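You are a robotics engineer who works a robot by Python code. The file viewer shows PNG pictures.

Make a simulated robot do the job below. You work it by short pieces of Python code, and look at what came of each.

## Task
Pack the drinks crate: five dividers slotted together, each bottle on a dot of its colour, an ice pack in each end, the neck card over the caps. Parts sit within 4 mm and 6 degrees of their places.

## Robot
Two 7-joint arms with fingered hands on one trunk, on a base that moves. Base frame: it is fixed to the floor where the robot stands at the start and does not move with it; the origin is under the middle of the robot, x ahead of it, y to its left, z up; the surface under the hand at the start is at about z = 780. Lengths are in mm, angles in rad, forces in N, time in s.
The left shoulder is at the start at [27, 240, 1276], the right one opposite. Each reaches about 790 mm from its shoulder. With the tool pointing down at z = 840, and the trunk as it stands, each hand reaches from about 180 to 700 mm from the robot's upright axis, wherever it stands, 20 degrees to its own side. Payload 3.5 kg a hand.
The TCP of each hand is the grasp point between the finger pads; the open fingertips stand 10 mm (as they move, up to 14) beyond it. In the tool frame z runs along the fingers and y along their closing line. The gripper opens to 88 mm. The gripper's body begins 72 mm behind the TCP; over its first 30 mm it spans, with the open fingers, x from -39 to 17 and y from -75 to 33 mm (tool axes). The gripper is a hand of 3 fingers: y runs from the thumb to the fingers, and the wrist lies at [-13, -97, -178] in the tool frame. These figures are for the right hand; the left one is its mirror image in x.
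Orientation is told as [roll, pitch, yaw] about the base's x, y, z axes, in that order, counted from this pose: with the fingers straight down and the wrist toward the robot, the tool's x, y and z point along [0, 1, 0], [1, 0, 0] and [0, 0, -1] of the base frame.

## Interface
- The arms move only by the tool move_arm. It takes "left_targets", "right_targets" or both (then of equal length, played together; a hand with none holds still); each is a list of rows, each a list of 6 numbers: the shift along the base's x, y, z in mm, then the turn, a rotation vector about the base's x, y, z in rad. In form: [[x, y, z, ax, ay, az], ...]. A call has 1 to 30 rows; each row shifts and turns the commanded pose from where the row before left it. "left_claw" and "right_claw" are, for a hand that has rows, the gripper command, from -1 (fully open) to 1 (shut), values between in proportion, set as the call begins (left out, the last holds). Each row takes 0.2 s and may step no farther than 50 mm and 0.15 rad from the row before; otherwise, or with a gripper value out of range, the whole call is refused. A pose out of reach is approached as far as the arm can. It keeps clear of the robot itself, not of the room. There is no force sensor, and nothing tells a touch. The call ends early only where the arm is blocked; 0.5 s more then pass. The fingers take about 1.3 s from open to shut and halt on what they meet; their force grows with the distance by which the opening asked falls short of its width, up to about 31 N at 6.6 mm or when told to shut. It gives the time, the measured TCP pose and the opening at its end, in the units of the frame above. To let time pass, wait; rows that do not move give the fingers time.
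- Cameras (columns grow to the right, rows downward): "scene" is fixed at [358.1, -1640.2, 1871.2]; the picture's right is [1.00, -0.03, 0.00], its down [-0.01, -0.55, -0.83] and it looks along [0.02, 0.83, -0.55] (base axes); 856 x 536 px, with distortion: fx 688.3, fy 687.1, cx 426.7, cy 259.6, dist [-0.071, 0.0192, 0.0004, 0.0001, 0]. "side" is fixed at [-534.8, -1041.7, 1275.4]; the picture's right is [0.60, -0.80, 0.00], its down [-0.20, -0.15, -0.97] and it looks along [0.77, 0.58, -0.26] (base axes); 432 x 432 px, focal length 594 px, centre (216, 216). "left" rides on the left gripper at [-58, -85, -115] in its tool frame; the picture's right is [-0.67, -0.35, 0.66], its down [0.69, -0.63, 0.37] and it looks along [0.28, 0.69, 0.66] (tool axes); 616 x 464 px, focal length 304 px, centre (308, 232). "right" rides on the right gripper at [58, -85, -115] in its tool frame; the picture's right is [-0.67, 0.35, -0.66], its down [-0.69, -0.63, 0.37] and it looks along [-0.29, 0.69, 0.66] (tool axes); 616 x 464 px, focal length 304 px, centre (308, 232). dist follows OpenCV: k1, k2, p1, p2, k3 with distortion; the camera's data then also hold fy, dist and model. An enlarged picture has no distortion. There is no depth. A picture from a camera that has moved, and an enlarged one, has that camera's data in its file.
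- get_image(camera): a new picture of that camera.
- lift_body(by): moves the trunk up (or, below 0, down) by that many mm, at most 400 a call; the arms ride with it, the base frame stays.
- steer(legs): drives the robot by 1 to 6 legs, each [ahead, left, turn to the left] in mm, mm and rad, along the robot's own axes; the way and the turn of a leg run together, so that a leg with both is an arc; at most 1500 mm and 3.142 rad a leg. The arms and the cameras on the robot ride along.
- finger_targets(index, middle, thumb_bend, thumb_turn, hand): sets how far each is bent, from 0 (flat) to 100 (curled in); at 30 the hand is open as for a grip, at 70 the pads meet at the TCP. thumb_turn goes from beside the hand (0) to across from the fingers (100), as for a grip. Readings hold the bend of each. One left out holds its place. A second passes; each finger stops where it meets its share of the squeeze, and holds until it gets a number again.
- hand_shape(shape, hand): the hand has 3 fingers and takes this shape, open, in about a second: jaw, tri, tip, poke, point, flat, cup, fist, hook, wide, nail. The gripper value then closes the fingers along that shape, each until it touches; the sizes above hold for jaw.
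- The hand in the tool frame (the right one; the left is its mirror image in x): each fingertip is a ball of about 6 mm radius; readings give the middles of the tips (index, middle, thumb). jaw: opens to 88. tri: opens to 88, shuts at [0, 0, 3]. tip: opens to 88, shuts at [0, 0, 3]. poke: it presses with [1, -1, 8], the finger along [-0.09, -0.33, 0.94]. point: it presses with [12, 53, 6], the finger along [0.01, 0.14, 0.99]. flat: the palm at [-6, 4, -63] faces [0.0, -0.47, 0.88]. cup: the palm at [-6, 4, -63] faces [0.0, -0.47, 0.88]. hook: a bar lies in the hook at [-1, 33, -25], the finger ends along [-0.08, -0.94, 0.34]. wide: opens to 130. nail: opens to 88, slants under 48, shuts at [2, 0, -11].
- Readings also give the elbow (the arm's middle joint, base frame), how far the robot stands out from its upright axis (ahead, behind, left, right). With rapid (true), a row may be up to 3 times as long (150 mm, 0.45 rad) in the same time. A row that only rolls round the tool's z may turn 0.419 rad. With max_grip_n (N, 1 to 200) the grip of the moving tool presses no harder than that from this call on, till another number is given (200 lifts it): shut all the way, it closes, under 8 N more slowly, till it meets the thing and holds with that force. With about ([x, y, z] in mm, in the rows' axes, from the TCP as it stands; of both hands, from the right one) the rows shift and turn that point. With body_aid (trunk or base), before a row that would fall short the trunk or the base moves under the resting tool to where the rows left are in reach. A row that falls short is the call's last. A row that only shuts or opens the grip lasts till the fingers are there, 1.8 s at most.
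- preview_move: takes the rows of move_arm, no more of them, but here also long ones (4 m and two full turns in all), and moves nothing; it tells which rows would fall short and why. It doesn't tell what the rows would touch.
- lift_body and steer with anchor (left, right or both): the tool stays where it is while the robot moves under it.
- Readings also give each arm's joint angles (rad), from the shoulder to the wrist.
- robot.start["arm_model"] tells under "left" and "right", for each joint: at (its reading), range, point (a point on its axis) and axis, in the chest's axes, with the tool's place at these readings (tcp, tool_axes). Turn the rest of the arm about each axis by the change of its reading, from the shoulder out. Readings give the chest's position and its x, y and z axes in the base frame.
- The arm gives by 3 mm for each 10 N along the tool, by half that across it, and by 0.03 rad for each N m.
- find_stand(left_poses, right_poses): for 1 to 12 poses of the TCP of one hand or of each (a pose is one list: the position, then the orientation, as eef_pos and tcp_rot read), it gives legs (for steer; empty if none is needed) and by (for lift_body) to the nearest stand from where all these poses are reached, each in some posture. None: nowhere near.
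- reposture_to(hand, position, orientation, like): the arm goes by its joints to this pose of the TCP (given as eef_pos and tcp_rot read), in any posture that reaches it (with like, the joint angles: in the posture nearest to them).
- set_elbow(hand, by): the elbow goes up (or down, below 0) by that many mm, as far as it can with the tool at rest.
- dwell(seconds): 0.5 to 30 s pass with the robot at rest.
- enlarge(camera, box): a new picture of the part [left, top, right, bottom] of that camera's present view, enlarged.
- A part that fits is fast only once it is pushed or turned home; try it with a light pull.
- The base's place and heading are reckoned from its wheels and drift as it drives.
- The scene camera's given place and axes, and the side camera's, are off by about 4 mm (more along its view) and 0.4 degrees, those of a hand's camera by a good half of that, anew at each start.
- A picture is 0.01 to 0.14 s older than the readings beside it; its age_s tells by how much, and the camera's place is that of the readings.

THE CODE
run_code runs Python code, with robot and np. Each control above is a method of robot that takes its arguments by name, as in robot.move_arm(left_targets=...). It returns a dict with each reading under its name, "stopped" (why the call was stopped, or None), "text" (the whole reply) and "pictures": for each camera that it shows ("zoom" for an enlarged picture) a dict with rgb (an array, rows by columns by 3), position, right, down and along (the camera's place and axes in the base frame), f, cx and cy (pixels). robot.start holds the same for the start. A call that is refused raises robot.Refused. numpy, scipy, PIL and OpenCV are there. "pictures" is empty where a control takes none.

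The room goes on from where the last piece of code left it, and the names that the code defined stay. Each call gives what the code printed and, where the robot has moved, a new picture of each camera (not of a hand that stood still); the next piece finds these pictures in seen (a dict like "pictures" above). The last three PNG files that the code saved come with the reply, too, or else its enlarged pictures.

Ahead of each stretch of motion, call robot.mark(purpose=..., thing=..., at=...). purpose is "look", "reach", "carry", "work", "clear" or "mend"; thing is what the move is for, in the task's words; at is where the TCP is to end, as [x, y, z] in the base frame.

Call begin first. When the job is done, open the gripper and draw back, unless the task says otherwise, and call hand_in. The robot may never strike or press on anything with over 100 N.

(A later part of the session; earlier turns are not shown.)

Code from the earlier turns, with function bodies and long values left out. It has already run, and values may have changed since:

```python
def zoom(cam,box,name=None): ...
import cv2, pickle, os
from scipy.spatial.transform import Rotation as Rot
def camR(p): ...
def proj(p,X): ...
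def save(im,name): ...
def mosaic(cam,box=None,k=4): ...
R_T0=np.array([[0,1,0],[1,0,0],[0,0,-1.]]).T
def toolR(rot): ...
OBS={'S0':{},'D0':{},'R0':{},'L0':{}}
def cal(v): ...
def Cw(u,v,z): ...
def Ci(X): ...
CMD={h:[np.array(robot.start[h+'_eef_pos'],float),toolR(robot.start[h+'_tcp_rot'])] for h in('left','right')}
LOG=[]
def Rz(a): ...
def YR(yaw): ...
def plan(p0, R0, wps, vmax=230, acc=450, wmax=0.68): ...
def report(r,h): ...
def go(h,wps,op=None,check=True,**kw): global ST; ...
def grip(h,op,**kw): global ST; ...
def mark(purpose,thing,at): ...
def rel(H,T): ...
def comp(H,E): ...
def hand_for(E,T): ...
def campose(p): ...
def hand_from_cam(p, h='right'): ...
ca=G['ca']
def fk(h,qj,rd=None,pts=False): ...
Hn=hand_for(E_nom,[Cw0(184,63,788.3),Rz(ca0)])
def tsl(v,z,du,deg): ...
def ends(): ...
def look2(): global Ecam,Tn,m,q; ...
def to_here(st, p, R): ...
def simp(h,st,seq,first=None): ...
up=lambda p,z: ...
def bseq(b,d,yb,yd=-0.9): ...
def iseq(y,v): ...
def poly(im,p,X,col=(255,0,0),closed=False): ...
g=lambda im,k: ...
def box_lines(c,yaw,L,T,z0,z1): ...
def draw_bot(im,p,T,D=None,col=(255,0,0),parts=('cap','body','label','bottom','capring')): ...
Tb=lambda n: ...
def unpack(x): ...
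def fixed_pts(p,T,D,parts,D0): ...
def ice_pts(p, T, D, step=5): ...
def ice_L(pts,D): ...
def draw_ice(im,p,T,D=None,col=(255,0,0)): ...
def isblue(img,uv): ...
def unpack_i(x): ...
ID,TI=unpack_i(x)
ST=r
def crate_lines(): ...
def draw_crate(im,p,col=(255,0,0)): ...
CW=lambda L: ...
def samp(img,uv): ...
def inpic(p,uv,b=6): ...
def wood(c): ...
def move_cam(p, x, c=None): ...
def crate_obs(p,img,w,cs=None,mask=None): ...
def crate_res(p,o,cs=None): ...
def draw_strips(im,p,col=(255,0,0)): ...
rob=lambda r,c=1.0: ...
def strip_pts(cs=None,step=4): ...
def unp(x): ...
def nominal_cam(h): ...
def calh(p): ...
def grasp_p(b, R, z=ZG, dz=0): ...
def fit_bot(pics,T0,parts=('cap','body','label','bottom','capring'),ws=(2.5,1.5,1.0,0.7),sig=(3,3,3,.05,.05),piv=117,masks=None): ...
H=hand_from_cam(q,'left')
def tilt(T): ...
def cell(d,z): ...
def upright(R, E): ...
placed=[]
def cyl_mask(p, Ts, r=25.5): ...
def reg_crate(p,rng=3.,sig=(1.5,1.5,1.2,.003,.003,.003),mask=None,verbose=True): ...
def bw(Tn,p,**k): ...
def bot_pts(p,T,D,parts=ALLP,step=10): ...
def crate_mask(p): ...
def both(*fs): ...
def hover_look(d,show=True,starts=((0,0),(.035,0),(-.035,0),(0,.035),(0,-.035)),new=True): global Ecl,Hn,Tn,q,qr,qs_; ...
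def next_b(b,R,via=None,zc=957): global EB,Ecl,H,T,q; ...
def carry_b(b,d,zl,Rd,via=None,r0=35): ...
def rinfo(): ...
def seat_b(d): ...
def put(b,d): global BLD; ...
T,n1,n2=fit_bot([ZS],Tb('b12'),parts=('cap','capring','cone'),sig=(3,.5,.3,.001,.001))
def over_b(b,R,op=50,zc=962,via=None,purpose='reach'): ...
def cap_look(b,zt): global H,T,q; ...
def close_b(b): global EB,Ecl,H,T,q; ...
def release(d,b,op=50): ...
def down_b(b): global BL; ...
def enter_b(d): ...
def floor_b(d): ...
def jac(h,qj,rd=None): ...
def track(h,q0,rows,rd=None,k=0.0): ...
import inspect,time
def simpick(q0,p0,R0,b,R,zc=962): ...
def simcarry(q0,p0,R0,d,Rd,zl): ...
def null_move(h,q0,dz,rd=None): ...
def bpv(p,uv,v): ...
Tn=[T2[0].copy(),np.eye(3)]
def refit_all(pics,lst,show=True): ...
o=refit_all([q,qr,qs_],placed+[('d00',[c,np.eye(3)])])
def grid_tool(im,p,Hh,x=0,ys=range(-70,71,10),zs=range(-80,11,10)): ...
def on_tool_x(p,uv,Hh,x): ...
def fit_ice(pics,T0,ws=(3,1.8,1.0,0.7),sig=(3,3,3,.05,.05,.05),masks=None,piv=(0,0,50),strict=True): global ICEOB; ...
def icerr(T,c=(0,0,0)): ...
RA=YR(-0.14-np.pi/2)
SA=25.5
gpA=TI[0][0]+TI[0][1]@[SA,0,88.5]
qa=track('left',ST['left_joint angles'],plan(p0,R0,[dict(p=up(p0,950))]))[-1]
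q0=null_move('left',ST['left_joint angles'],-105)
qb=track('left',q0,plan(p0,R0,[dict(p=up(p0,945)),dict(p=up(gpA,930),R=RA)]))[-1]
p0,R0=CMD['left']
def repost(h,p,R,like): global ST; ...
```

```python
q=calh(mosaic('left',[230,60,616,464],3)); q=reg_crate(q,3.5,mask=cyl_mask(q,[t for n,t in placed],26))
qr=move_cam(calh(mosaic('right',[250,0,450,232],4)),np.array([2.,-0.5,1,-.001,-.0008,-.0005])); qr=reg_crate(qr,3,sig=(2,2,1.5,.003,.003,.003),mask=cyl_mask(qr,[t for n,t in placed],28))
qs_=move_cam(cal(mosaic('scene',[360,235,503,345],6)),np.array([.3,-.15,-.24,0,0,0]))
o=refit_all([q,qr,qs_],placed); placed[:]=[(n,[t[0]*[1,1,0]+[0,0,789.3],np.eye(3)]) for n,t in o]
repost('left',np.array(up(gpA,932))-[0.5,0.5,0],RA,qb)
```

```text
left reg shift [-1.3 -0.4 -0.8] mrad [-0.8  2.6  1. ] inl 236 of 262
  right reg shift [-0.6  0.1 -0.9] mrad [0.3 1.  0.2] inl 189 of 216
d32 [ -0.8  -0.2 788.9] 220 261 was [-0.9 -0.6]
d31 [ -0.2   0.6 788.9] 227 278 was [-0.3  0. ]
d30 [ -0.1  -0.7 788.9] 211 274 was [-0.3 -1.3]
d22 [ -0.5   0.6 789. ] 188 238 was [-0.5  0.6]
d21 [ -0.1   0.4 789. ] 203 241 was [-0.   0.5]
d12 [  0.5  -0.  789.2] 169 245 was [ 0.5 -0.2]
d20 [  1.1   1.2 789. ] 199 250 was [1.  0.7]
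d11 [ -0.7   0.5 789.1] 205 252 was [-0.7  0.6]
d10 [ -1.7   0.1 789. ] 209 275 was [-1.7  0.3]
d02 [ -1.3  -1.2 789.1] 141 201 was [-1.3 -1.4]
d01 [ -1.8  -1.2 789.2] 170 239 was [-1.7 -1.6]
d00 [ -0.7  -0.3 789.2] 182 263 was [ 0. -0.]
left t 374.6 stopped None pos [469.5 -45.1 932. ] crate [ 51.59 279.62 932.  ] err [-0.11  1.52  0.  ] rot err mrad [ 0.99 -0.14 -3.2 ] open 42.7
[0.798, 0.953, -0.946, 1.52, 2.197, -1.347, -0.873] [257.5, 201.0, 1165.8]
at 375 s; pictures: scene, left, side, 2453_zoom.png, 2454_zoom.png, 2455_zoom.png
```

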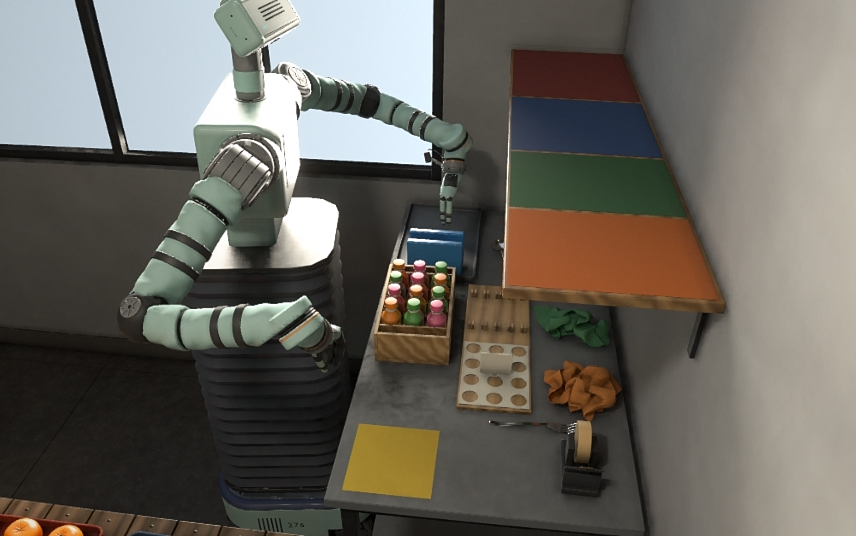

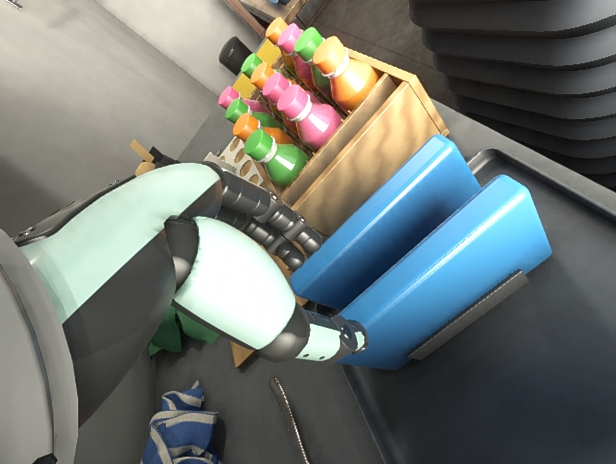

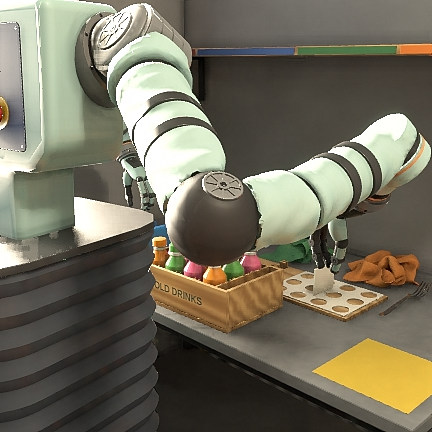

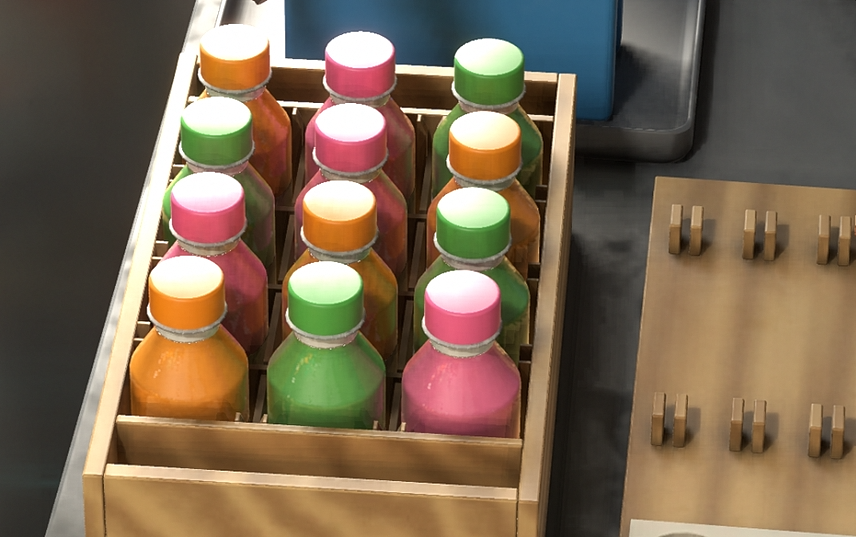

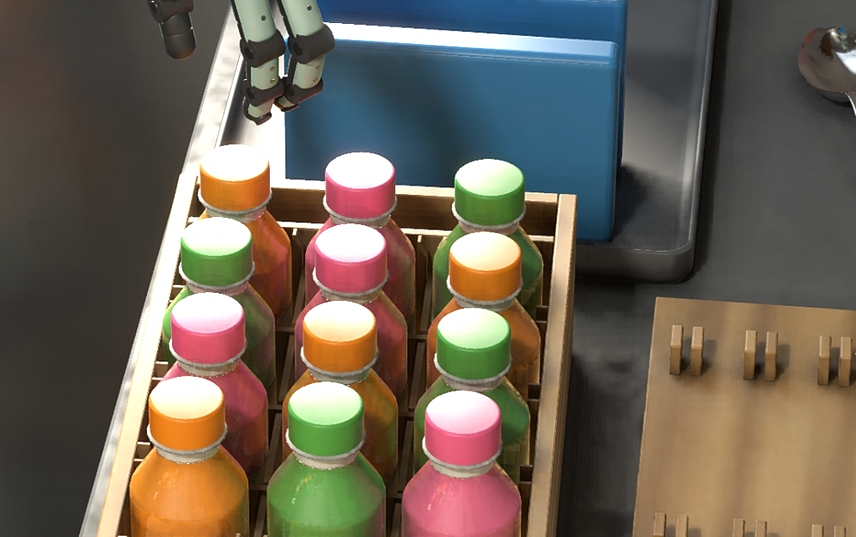

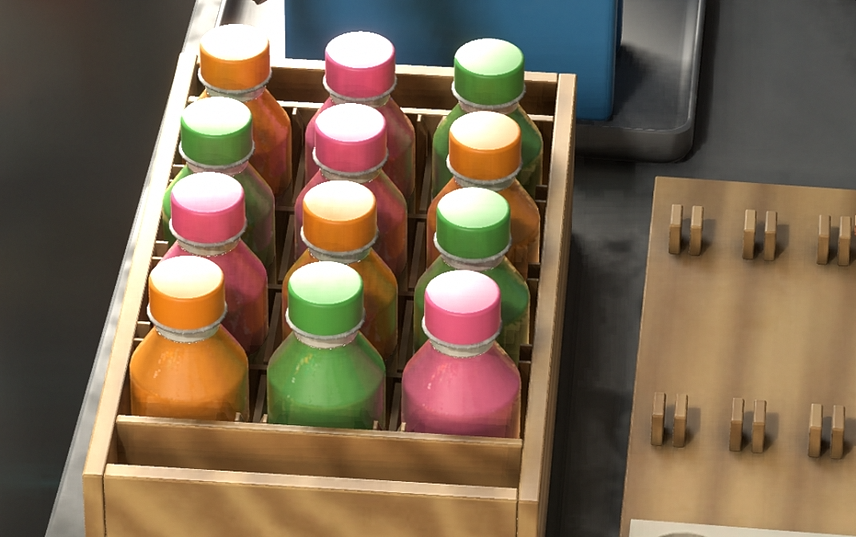

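```python
def ice_look(h,T0,box=None,sig=(3,3,1,.003,.003,.01),show=True):
    global q,H,T
    q=calh(mosaic(h,box or ([230,100,616,464] if h=='left' else [0,100,386,464]),3)); H=hand_from_cam(q,h)
    T,n1,n2,_=fit_ice([q],T0,sig=sig)
    c=rel(T,H); print('  TCP in pack',c[0].round(1),'turn',np.degrees(Rot.from_matrix(T[1].T@H[1]@YR(-np.pi/2 if h=='left' else np.pi/2).T).as_rotvec()).round(2),n1,n2,'pack moved',(T[0]-T0[0]).round(1),'true hand-cmd',(H[0]-CMD[h][0]).round(1))
    if show: save(draw_ice(g(q['rgb'],1.2).copy(),q,T),'b.png')
    return c[0]
c=ice_look('left',TI[0])
```

```text
TCP in pack [ 25.2   0.2 146.1] turn [0.   0.15 0.07] 57 57 pack moved [ 4.   0.5 -0. ] true hand-cmd [ 3.9  1.3 -0.3]
at 375 s; pictures: b.png
```

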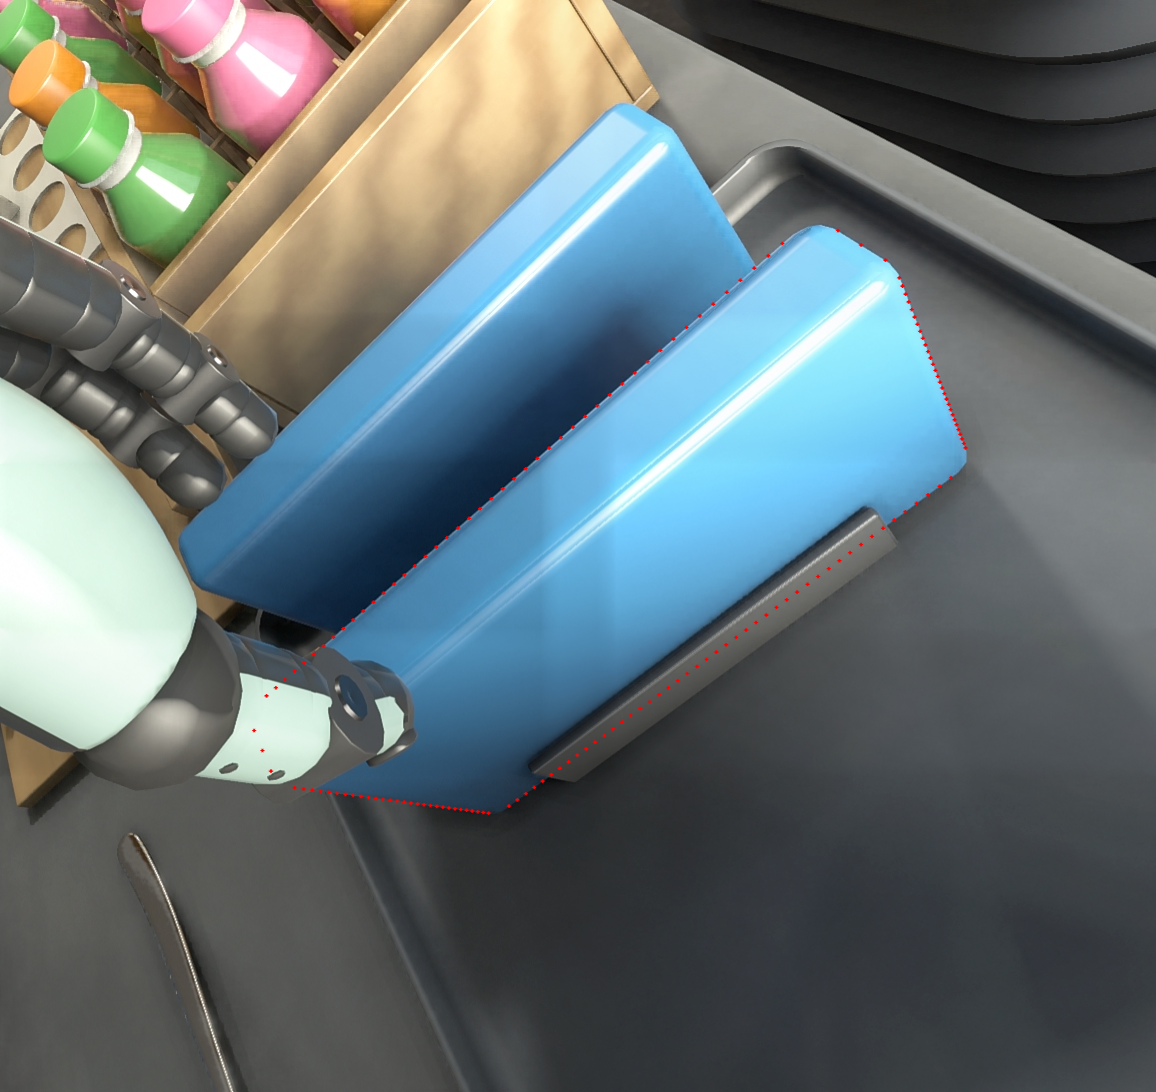

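```python
d=T[1]@(np.array([SA,-0.8,88.3])-c); p0=CMD['left'][0]
go('left',[dict(p=p0+[d[0],d[1],-30],v=90,r=5),dict(p=p0+d,v=60)],op=34,acc=350)
c=ice_look('left',T); print(ST['left_fingertips'])
```

```text
left t 376.0 stopped None pos [470.4 -49.7 874. ] crate [ 53.01 275.15 874.  ] err [ 0.5  -2.04 -0.16] rot err mrad [ 0.99 -0.14 -3.2 ] open 33.8
  TCP in pack [25.9 -3.7 87.4] turn [0.01 0.24 0.06] 56 57 pack moved [ 1.  -0.1 -1.2] true hand-cmd [ 4.6 -1.6 -2.4]
[[-5.5, 23.3, 2.8], [9.2, 21.9, 3.1], [-0.7, -22.9, 2.0]]
at 376 s; pictures: scene, left, side, b.png
```

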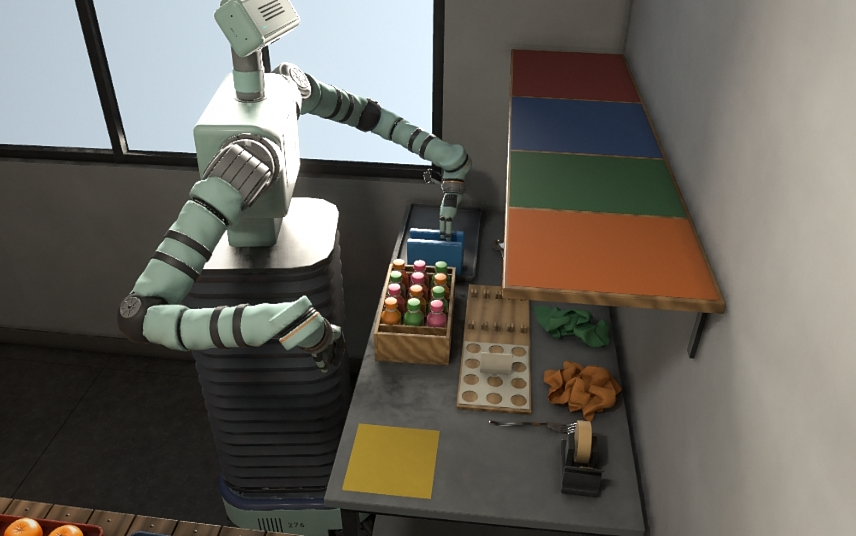

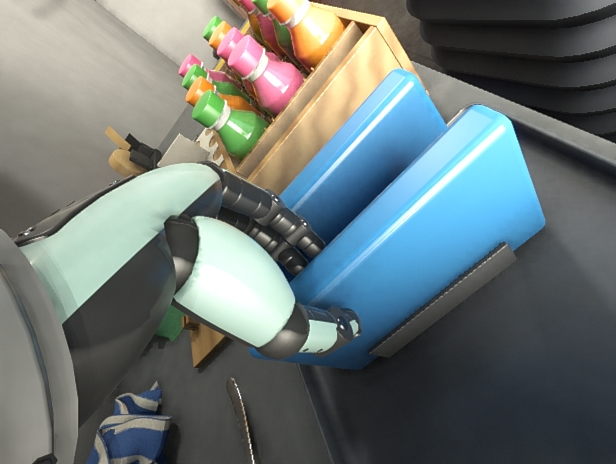

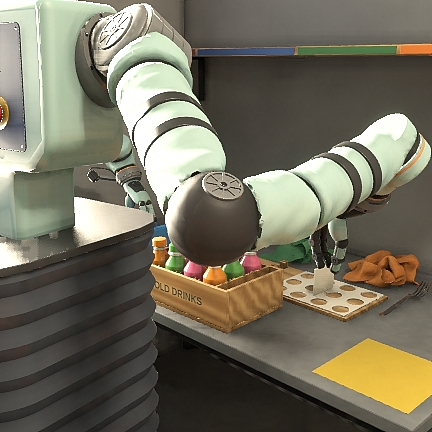

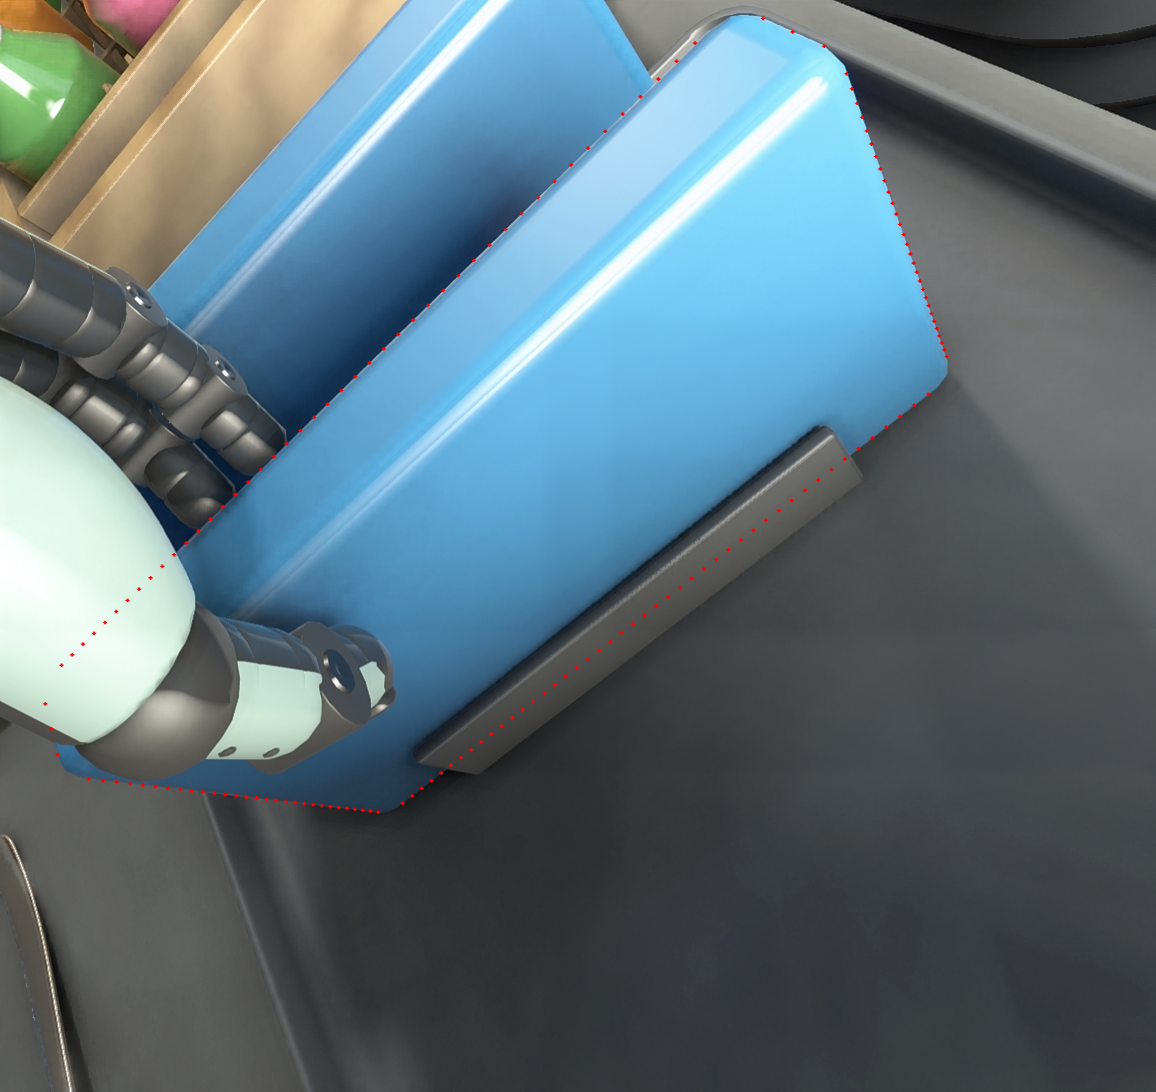

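```python
grip('left',0,max_grip_n=26)
c=ice_look('left',T,sig=(3,3,1,.03,.01,.03)); print(icerr(T)); EI=rel(H,T); Ecl=rel(campose(q),T); print(EI[0].round(1))
```

```text
left t 377.7 stopped None pos [470.5 -48.5 872.8] crate [ 52.97 276.35 872.8 ] err [ 0.6  -0.84 -1.36] rot err mrad [ 0.99 -0.14 -3.2 ] open 13.1
  tips [[-5.0, 10.4, 3.5], [9.8, 12.3, 3.9], [-0.7, -15.0, 2.0]]
  TCP in pack [26.2 -3.2 87.3] turn [-0.05  0.38 -0.22] 59 59 pack moved [-0.6  0.1  2. ] true hand-cmd [ 4.4 -1.1 -0.5]
(array([ 31.2, 280.5, 786.3]), array([ 0.02, -0.33, -1.42]))
[-25.6  -3.2  87.4]
at 378 s; pictures: scene, left, side, b.png
```

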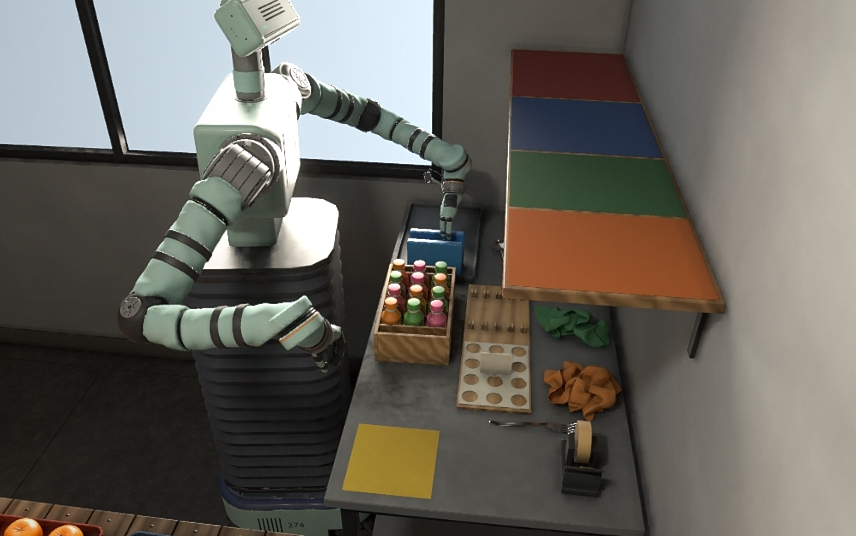

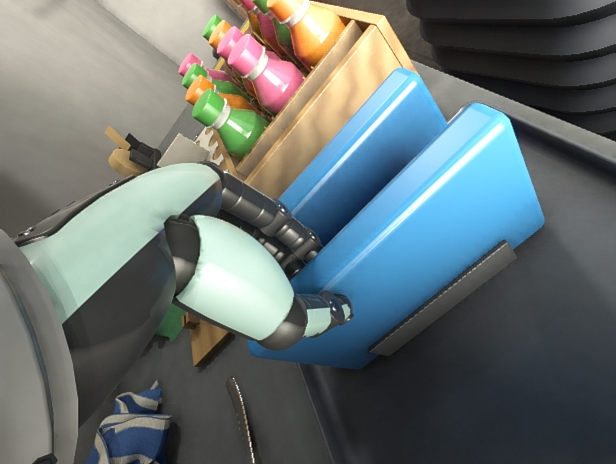

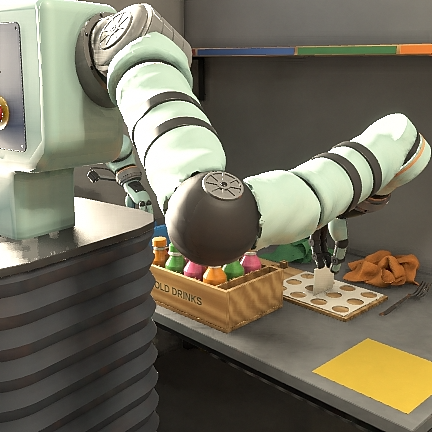

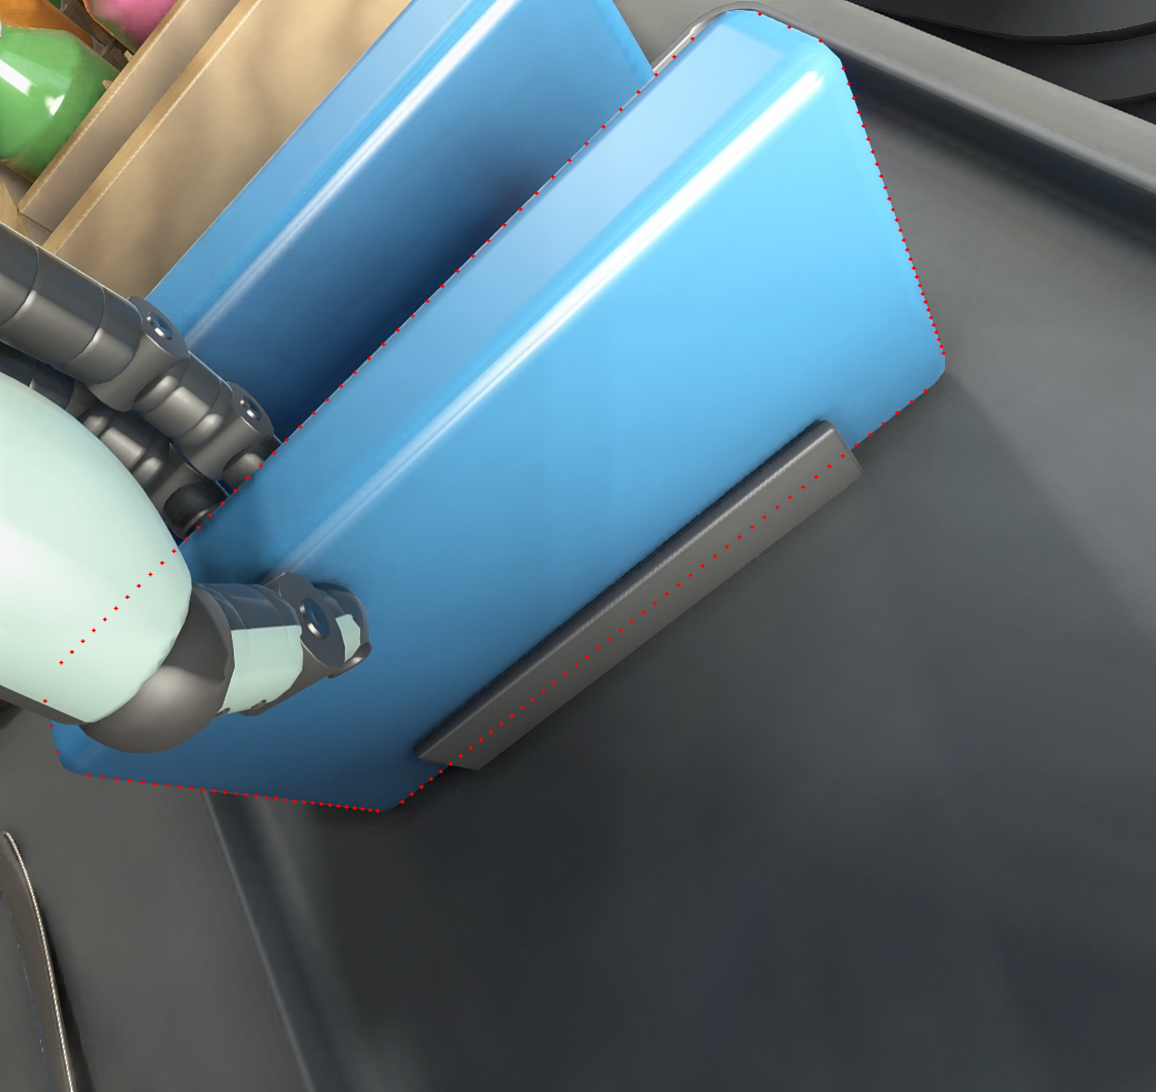

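```python
mark('carry','ice pack',Cw(SA,-121.3-3,877))
go('left',[dict(p=CMD['left'][0]+[0,0,14],v=50)],acc=250)
q_=calh(zoom('left',[230,100,616,464])) if False else None
T0=[T[0]+[0,0,13],T[1]]
c=ice_look('left',T0,sig=(3,3,3,.05,.05,.05)); print(icerr(T),ST['left_fingertips']); E1=rel(H,T); print(E1[0].round(1),np.degrees(Rot.from_matrix(E1[1]@EI[1].T).as_rotvec()).round(2))
```

```text
left t 378.6 stopped None pos [470.2 -47.  888.4] crate [ 52.5  277.81 888.4 ] err [0.3  0.66 0.24] rot err mrad [ 0.71 -2.12 -3.2 ] open 12.4
  TCP in pack [26.1 -3.3 87.4] turn [ 0.49  4.8  -0.79] 66 73 pack moved [ 6.  -2.2 -0.5] true hand-cmd [ 3.5 -1.5 -0. ]
(array([ 37.3, 278.9, 798.8]), array([-0.52, -4.88, -0.85])) [[-5.0, 10.4, 3.5], [9.9, 10.4, 2.7], [-0.7, -15.0, 2.0]]
[-18.8  -2.3  89.3] [-0.53  4.43 -0.57]
at 379 s; pictures: scene, left, side, b.png
```

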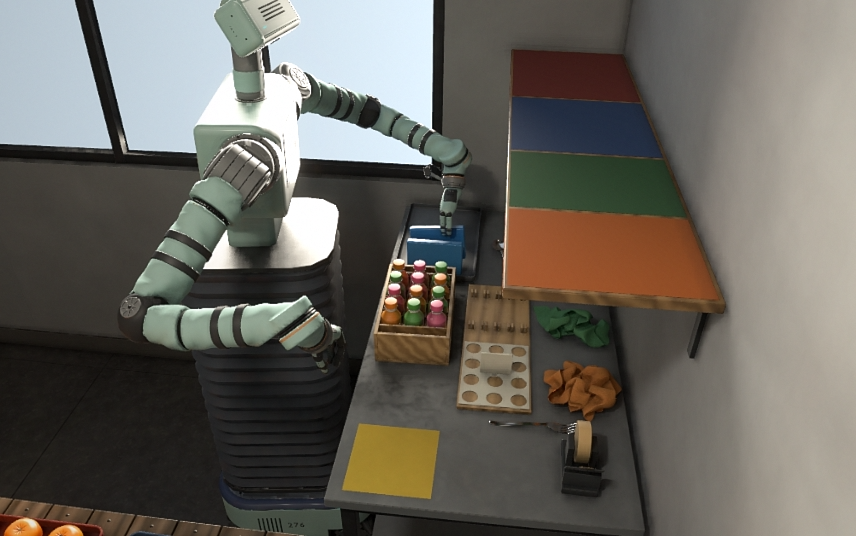

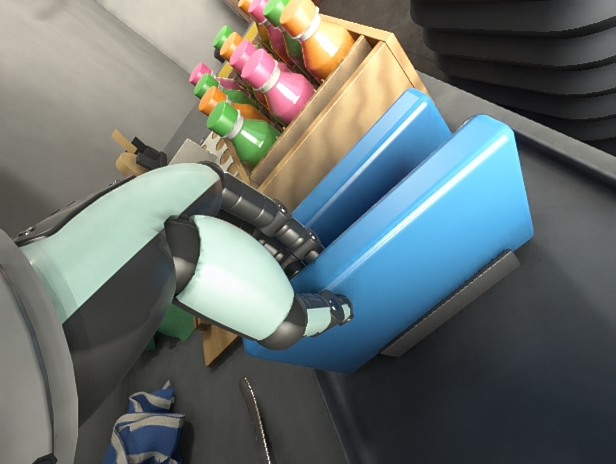

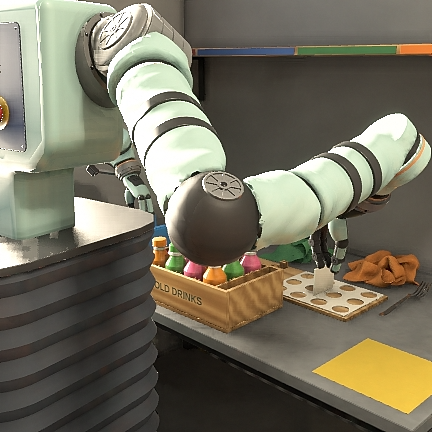

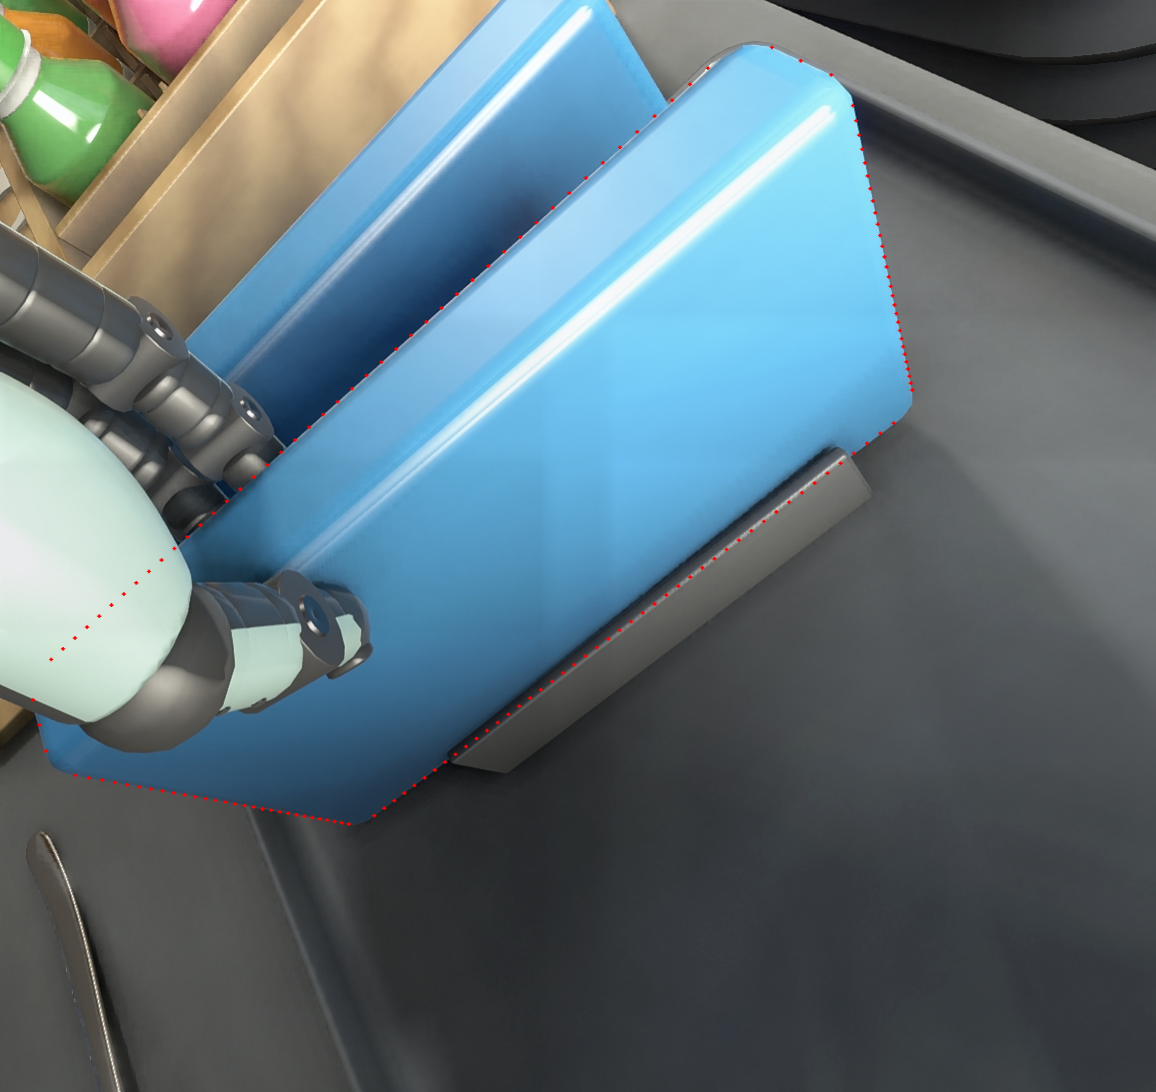

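```python
for k in range(2):
    time.sleep(1.0)
    c=ice_look('left',T,sig=(3,3,3,.05,.05,.05),show=False); print(icerr(T)); E1=rel(H,T); print(E1[0].round(1),np.degrees(Rot.from_matrix(E1[1]@EI[1].T).as_rotvec()).round(2))
r=robot.get_image(camera='left'); print({k:v for k,v in r.items() if k in('time','t','left_fingertips')},r['text'][:200])
```

```text
TCP in pack [26.1 -3.3 87.4] turn [ 0.5   4.83 -0.79] 66 72 pack moved [ 0. -0.  0.] true hand-cmd [ 3.5 -1.5 -0. ]
(array([ 37.4, 278.9, 798.8]), array([-0.54, -4.9 , -0.85]))
[-18.7  -2.3  89.3] [-0.55  4.45 -0.56]
  TCP in pack [26.1 -3.3 87.4] turn [ 0.49  4.82 -0.77] 66 74 pack moved [0. 0. 0.] true hand-cmd [ 3.5 -1.5 -0. ]
(array([ 37.4, 278.9, 798.8]), array([-0.53, -4.9 , -0.87]))
[-18.7  -2.3  89.3] [-0.54  4.44 -0.55]
{} taken
at 379 s; pictures: 2499_zoom.png, 2500_zoom.png, 2501_zoom.png
```

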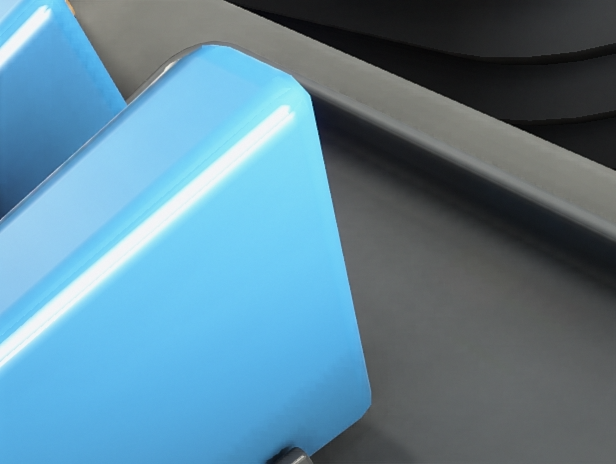

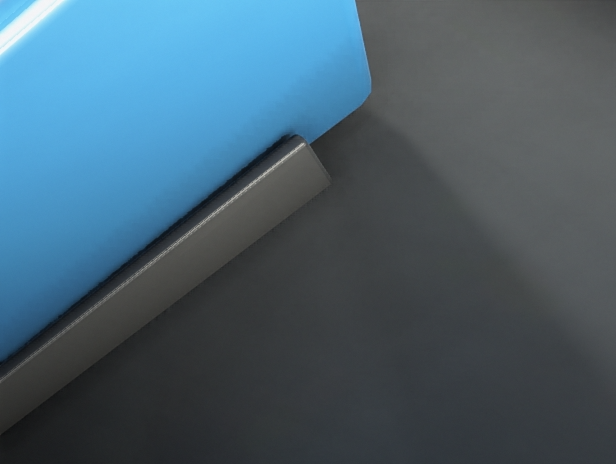

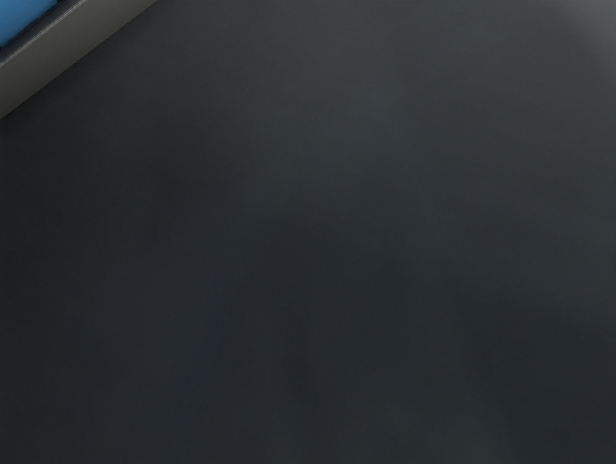

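```python
EI=E1; Ecl=rel(campose(q),T)
Ec=rel([CMD['left'][0],CMD['left'][1]],[T[0]-[3.5,0,0],T[1]])   # pack relative to the commanded pose
R1=hand_for(Ec,[np.zeros(3),Rz(ca-0.008)])[1]; p0=CMD['left'][0]
go('left',[dict(p=p0+[0,0,25],v=90,r=10),dict(p=up(p0,1022),R=R1,v=150)],acc=300)
q=calh(mosaic('left',[230,100,616,464],3)); T0=comp(campose(q),Ecl)
c=ice_look('left',T0,sig=(3,3,3,.05,.05,.05)); print(icerr(T),ST['left_fingertips']); E1=rel(H,T); print(E1[0].round(1),np.degrees(Rot.from_matrix(E1[1]@EI[1].T).as_rotvec()).round(2))
```

```text
left t 381.1 stopped None pos [ 470.2  -48.2 1020.5] crate [  52.64  276.62 1020.5 ] err [ 0.3  -0.54 -1.5 ] rot err mrad [ 3.08 -2.06 -3.07] open 12.3
  TCP in pack [25.7 -3.2 87.8] turn [-0.53  6.11 -1.49] 76 77 pack moved [ 2.5  0.9 -0.9] true hand-cmd [ 3.1 -0.1 -2.7]
(array([ 31.6, 282.3, 931. ]), array([ 1.16, -1.26,  0.17])) [[-5.0, 10.4, 3.5], [9.9, 10.4, 2.7], [-0.7, -15.0, 2.0]]
[-16.3  -3.5  90. ] [ 1.    1.28 -0.77]
at 381 s; pictures: scene, left, side, b.png
```

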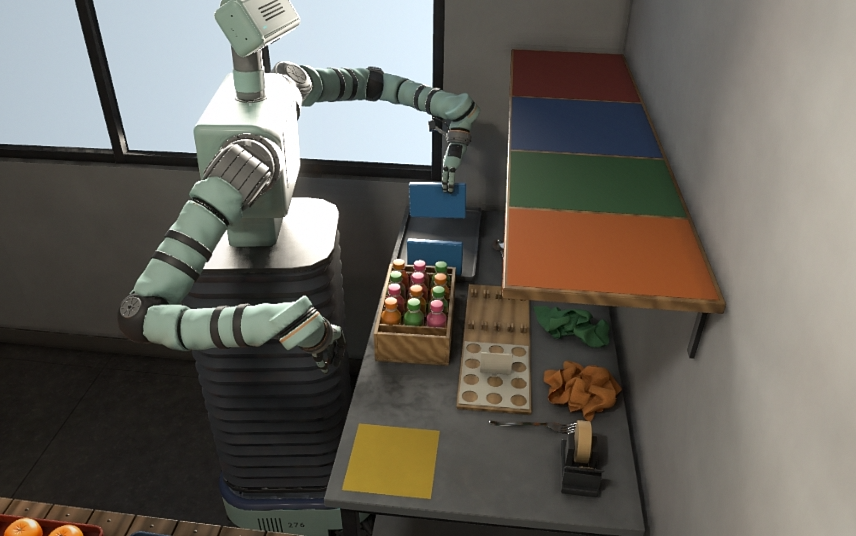

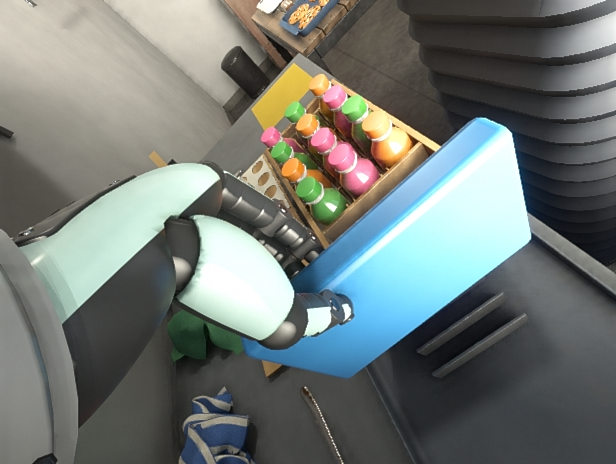

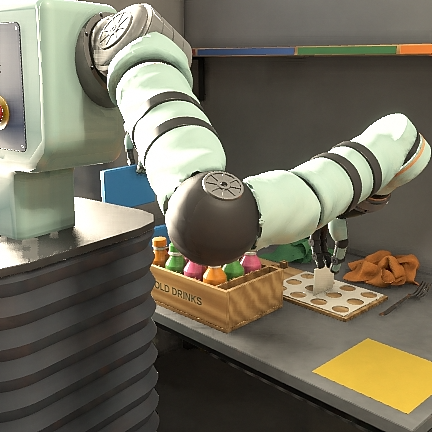

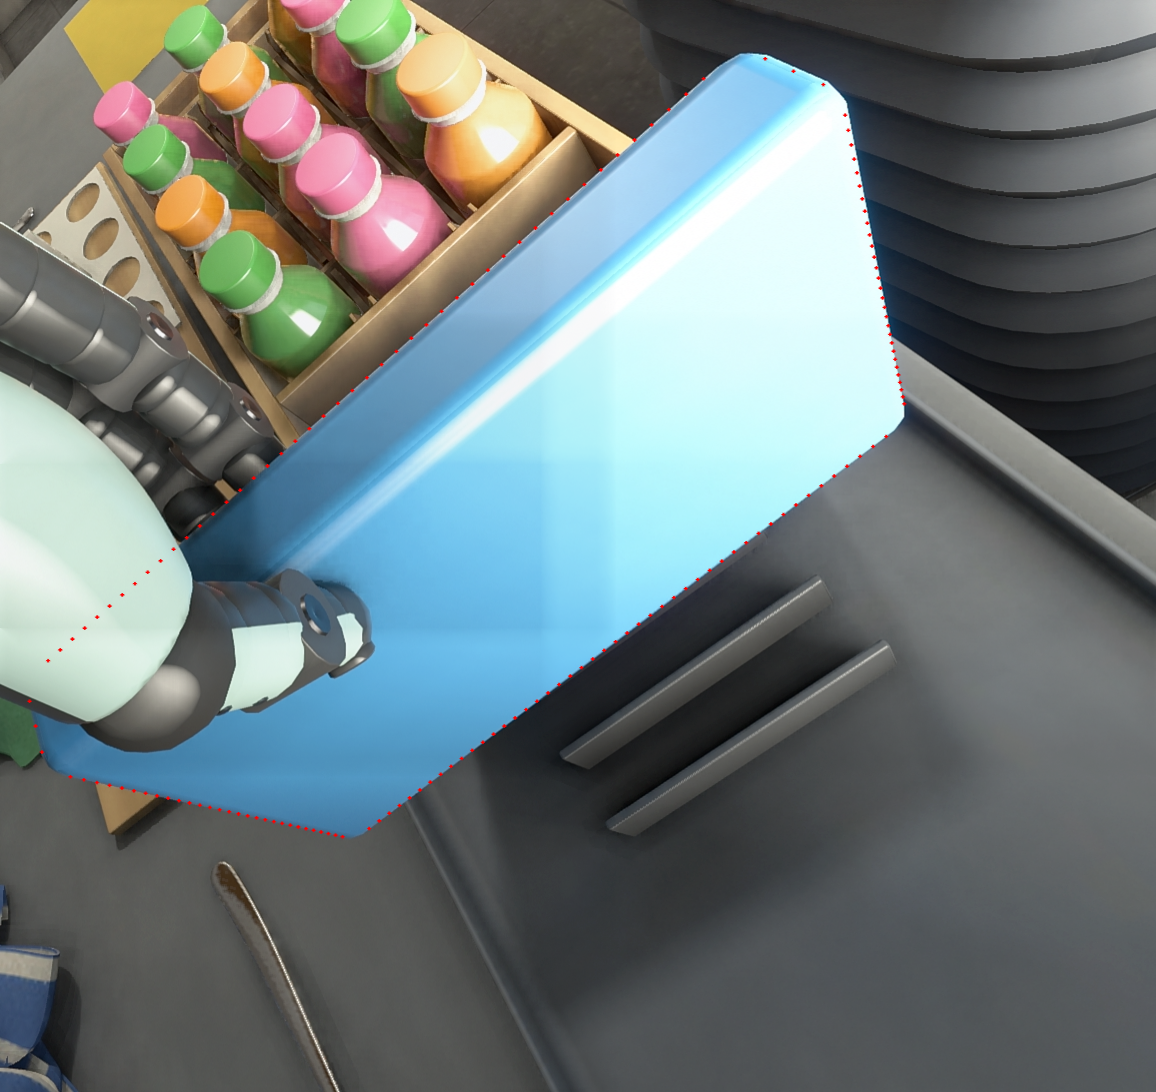

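```python
EI=E1; Ecl=rel(campose(q),T)
def ice_hover(h,vc,show=True,T0=None):
    global q,qr,qs_,Tn,Ecl,Hn
    oth='right' if h=='left' else 'left'; bots=[t for n,t in placed]
    q=calh(mosaic(h,[230,100,616,464] if h=='left' else [0,100,386,464],3)); T0=comp(campose(q),Ecl)
    def icemask(p,Tt):
        def f(X):
            t=np.linspace(0,1,120)[None,:,None]**2*0.7; c=p['position']; Y=(X[:,None]+(c-X)[:,None]*t*min(1,400/np.linalg.norm(c-Tt[0]))-Tt[0])@Tt[1]
            return ((np.abs(Y[...,0])<79)&(np.abs(Y[...,1])<14)&(Y[...,2]>-4)&(Y[...,2]<104)).any(1)
        return f
    qf=calh(mosaic(h,[0,0,616,464],2)); qf2=reg_crate(qf,4,sig=(2.5,2.5,1.5,.003,.003,.003),mask=both(cyl_mask(qf,bots,25),icemask(qf,T0)))
    Tc=comp(campose(qf2),rel(campose(qf),campose(q))); q=setpose(q,Tc); T0=comp(campose(q),Ecl)
    pics=[q]
    if OBS.get(oth):
        qr=move_cam(calh(mosaic(oth,OBS[oth],3)),OBX[oth]); qr=reg_crate(qr,3,sig=(2,2,1.5,.003,.003,.003),mask=both(cyl_mask(qr,bots,25),icemask(qr,T0))); pics.append(qr)
    qs_=move_cam(cal(mosaic('scene',[360,235,503,380],6)),np.array([.3,-.15,-.24,0,0,0])); pics.append(qs_)
    mk=[both(cyl_mask(p,bots,23.5),crate_mask(p)) for p in pics]
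    Tn,n1,n2,nn=fit_ice(pics,T0,ws=(4,2.5,1.5,1,.7),masks=mk,piv=(SA,0,88)); Ecl=rel(campose(q),Tn); Hn=hand_from_cam(q,h)
    e,a=icerr(Tn,(0,vc,0)); print('  fit',n1,n2,nn,'bottom off',e,'turn uvz',a,'hand-cmd',(Hn[0]-CMD[h][0]).round(1),'TCP in pack',rel(Tn,Hn)[0].round(1),'tips',ST[h+'_fingertips'])
    if show:
        ims=[]
        for p,k in zip(pics,mk):
            im=g(p['rgb'],1.2).copy(); L,_,_=ice_L(ice_pts(p,Tn,ID,3),ID); X=Tn[0]+L@Tn[1].T
            for u in proj(p,X[~k(X)]): cv2.circle(im,(int(u[0]*16),int(u[1]*16)),20,(255,0,0),-1,cv2.LINE_AA,4)
            c=proj(p,Tn[0]+40*Tn[1][:,2]); s=int(110*p['f']/np.linalg.norm(Tn[0]+50*Tn[1][:,2]-p['position']))
            ims.append(cv2.resize(cv2.getRectSubPix(im,(2*s,2*s),(float(c[0]),float(c[1]))),(620,620),interpolation=cv2.INTER_AREA))
        save(np.hstack(ims),'a.png')
    return e,a,n1/n2
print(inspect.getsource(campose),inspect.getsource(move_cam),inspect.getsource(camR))
Hc=[CMD['left'][0]+[0,0.5,-1.5],H[1]@CMD['left'][1].T@CMD['left'][1]]
Ec=rel([H[0],CMD['left'][1]],T)
hp,R1=hand_for(Ec,[Cw(-0.5,-121.3,874.5),Rz(ca)]); p0=CMD['left'][0]; print(hp,Ci(hp))
go('left',[dict(p=up(hp,1022),R=R1,r=16),dict(p=hp+[0,0,1],v=90)],vmax=200,acc=300); print(ST['left_joint angles'],ST['left_elbow'])
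```

```text
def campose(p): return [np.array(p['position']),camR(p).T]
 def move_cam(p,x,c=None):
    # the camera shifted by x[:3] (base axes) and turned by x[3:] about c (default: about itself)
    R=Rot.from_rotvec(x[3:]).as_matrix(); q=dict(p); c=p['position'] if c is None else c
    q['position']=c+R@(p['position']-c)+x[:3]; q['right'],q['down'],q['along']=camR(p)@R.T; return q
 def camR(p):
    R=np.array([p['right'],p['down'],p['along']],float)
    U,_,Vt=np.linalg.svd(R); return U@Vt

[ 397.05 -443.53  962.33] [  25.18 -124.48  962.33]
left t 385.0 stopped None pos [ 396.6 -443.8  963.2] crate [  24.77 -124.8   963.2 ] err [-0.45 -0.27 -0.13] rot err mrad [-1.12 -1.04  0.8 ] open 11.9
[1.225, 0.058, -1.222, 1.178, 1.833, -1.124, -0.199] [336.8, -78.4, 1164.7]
at 385 s; pictures: scene, left, side
```

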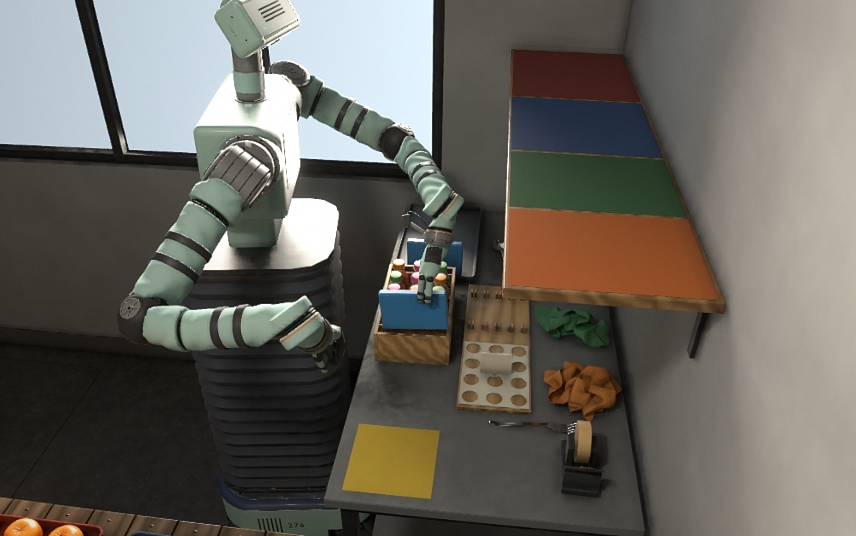

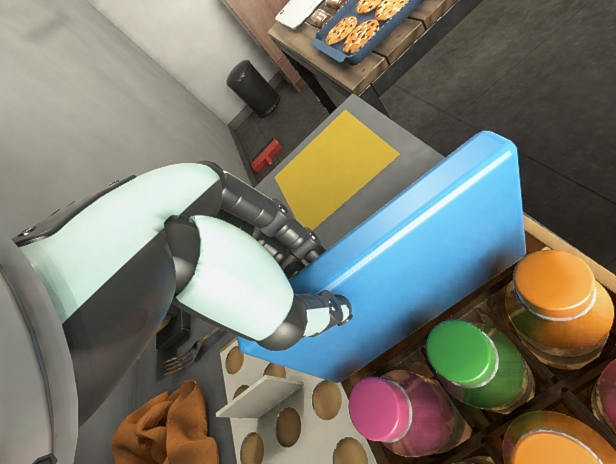

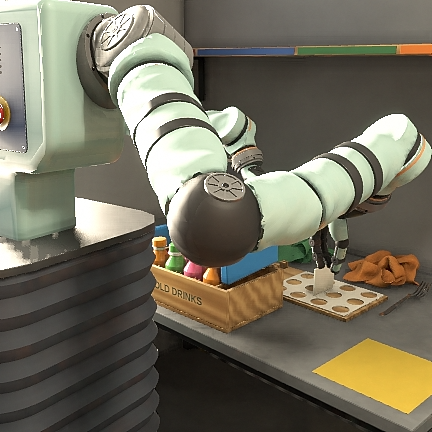

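```python
def setpose(p,Tc):
    p=dict(p); p['position']=Tc[0]; p['right'],p['down'],p['along']=Tc[1].T; return p
OBS={'right':[230,0,538,232]}; OBX={'right':np.array([2.,-0.5,1,-.001,-.0008,-.0005])}
e,a,fr=ice_hover('left',-121.3)
save(g(qr['rgb'],1.2),'b.png')
```

```text
left reg shift [-0.5  3.1 -0. ] mrad [1.  0.2 0.7] inl 12 of 20
  right reg shift [-1.3  2.   0.2] mrad [0.7 0.5 1.3] inl 115 of 147
  fit 103 178 [41, 66, 71] bottom off [  6.1   6.6 872. ] turn uvz [ 2.53 -2.91  1.02] hand-cmd [ 4.3  2.3 -2.7] TCP in pack [27.5 -3.6 87.6] tips [[-5.0, 10.4, 3.5], [9.9, 10.4, 2.7], [0.8, -14.9, 1.7]]
at 385 s; pictures: a.png, b.png
```

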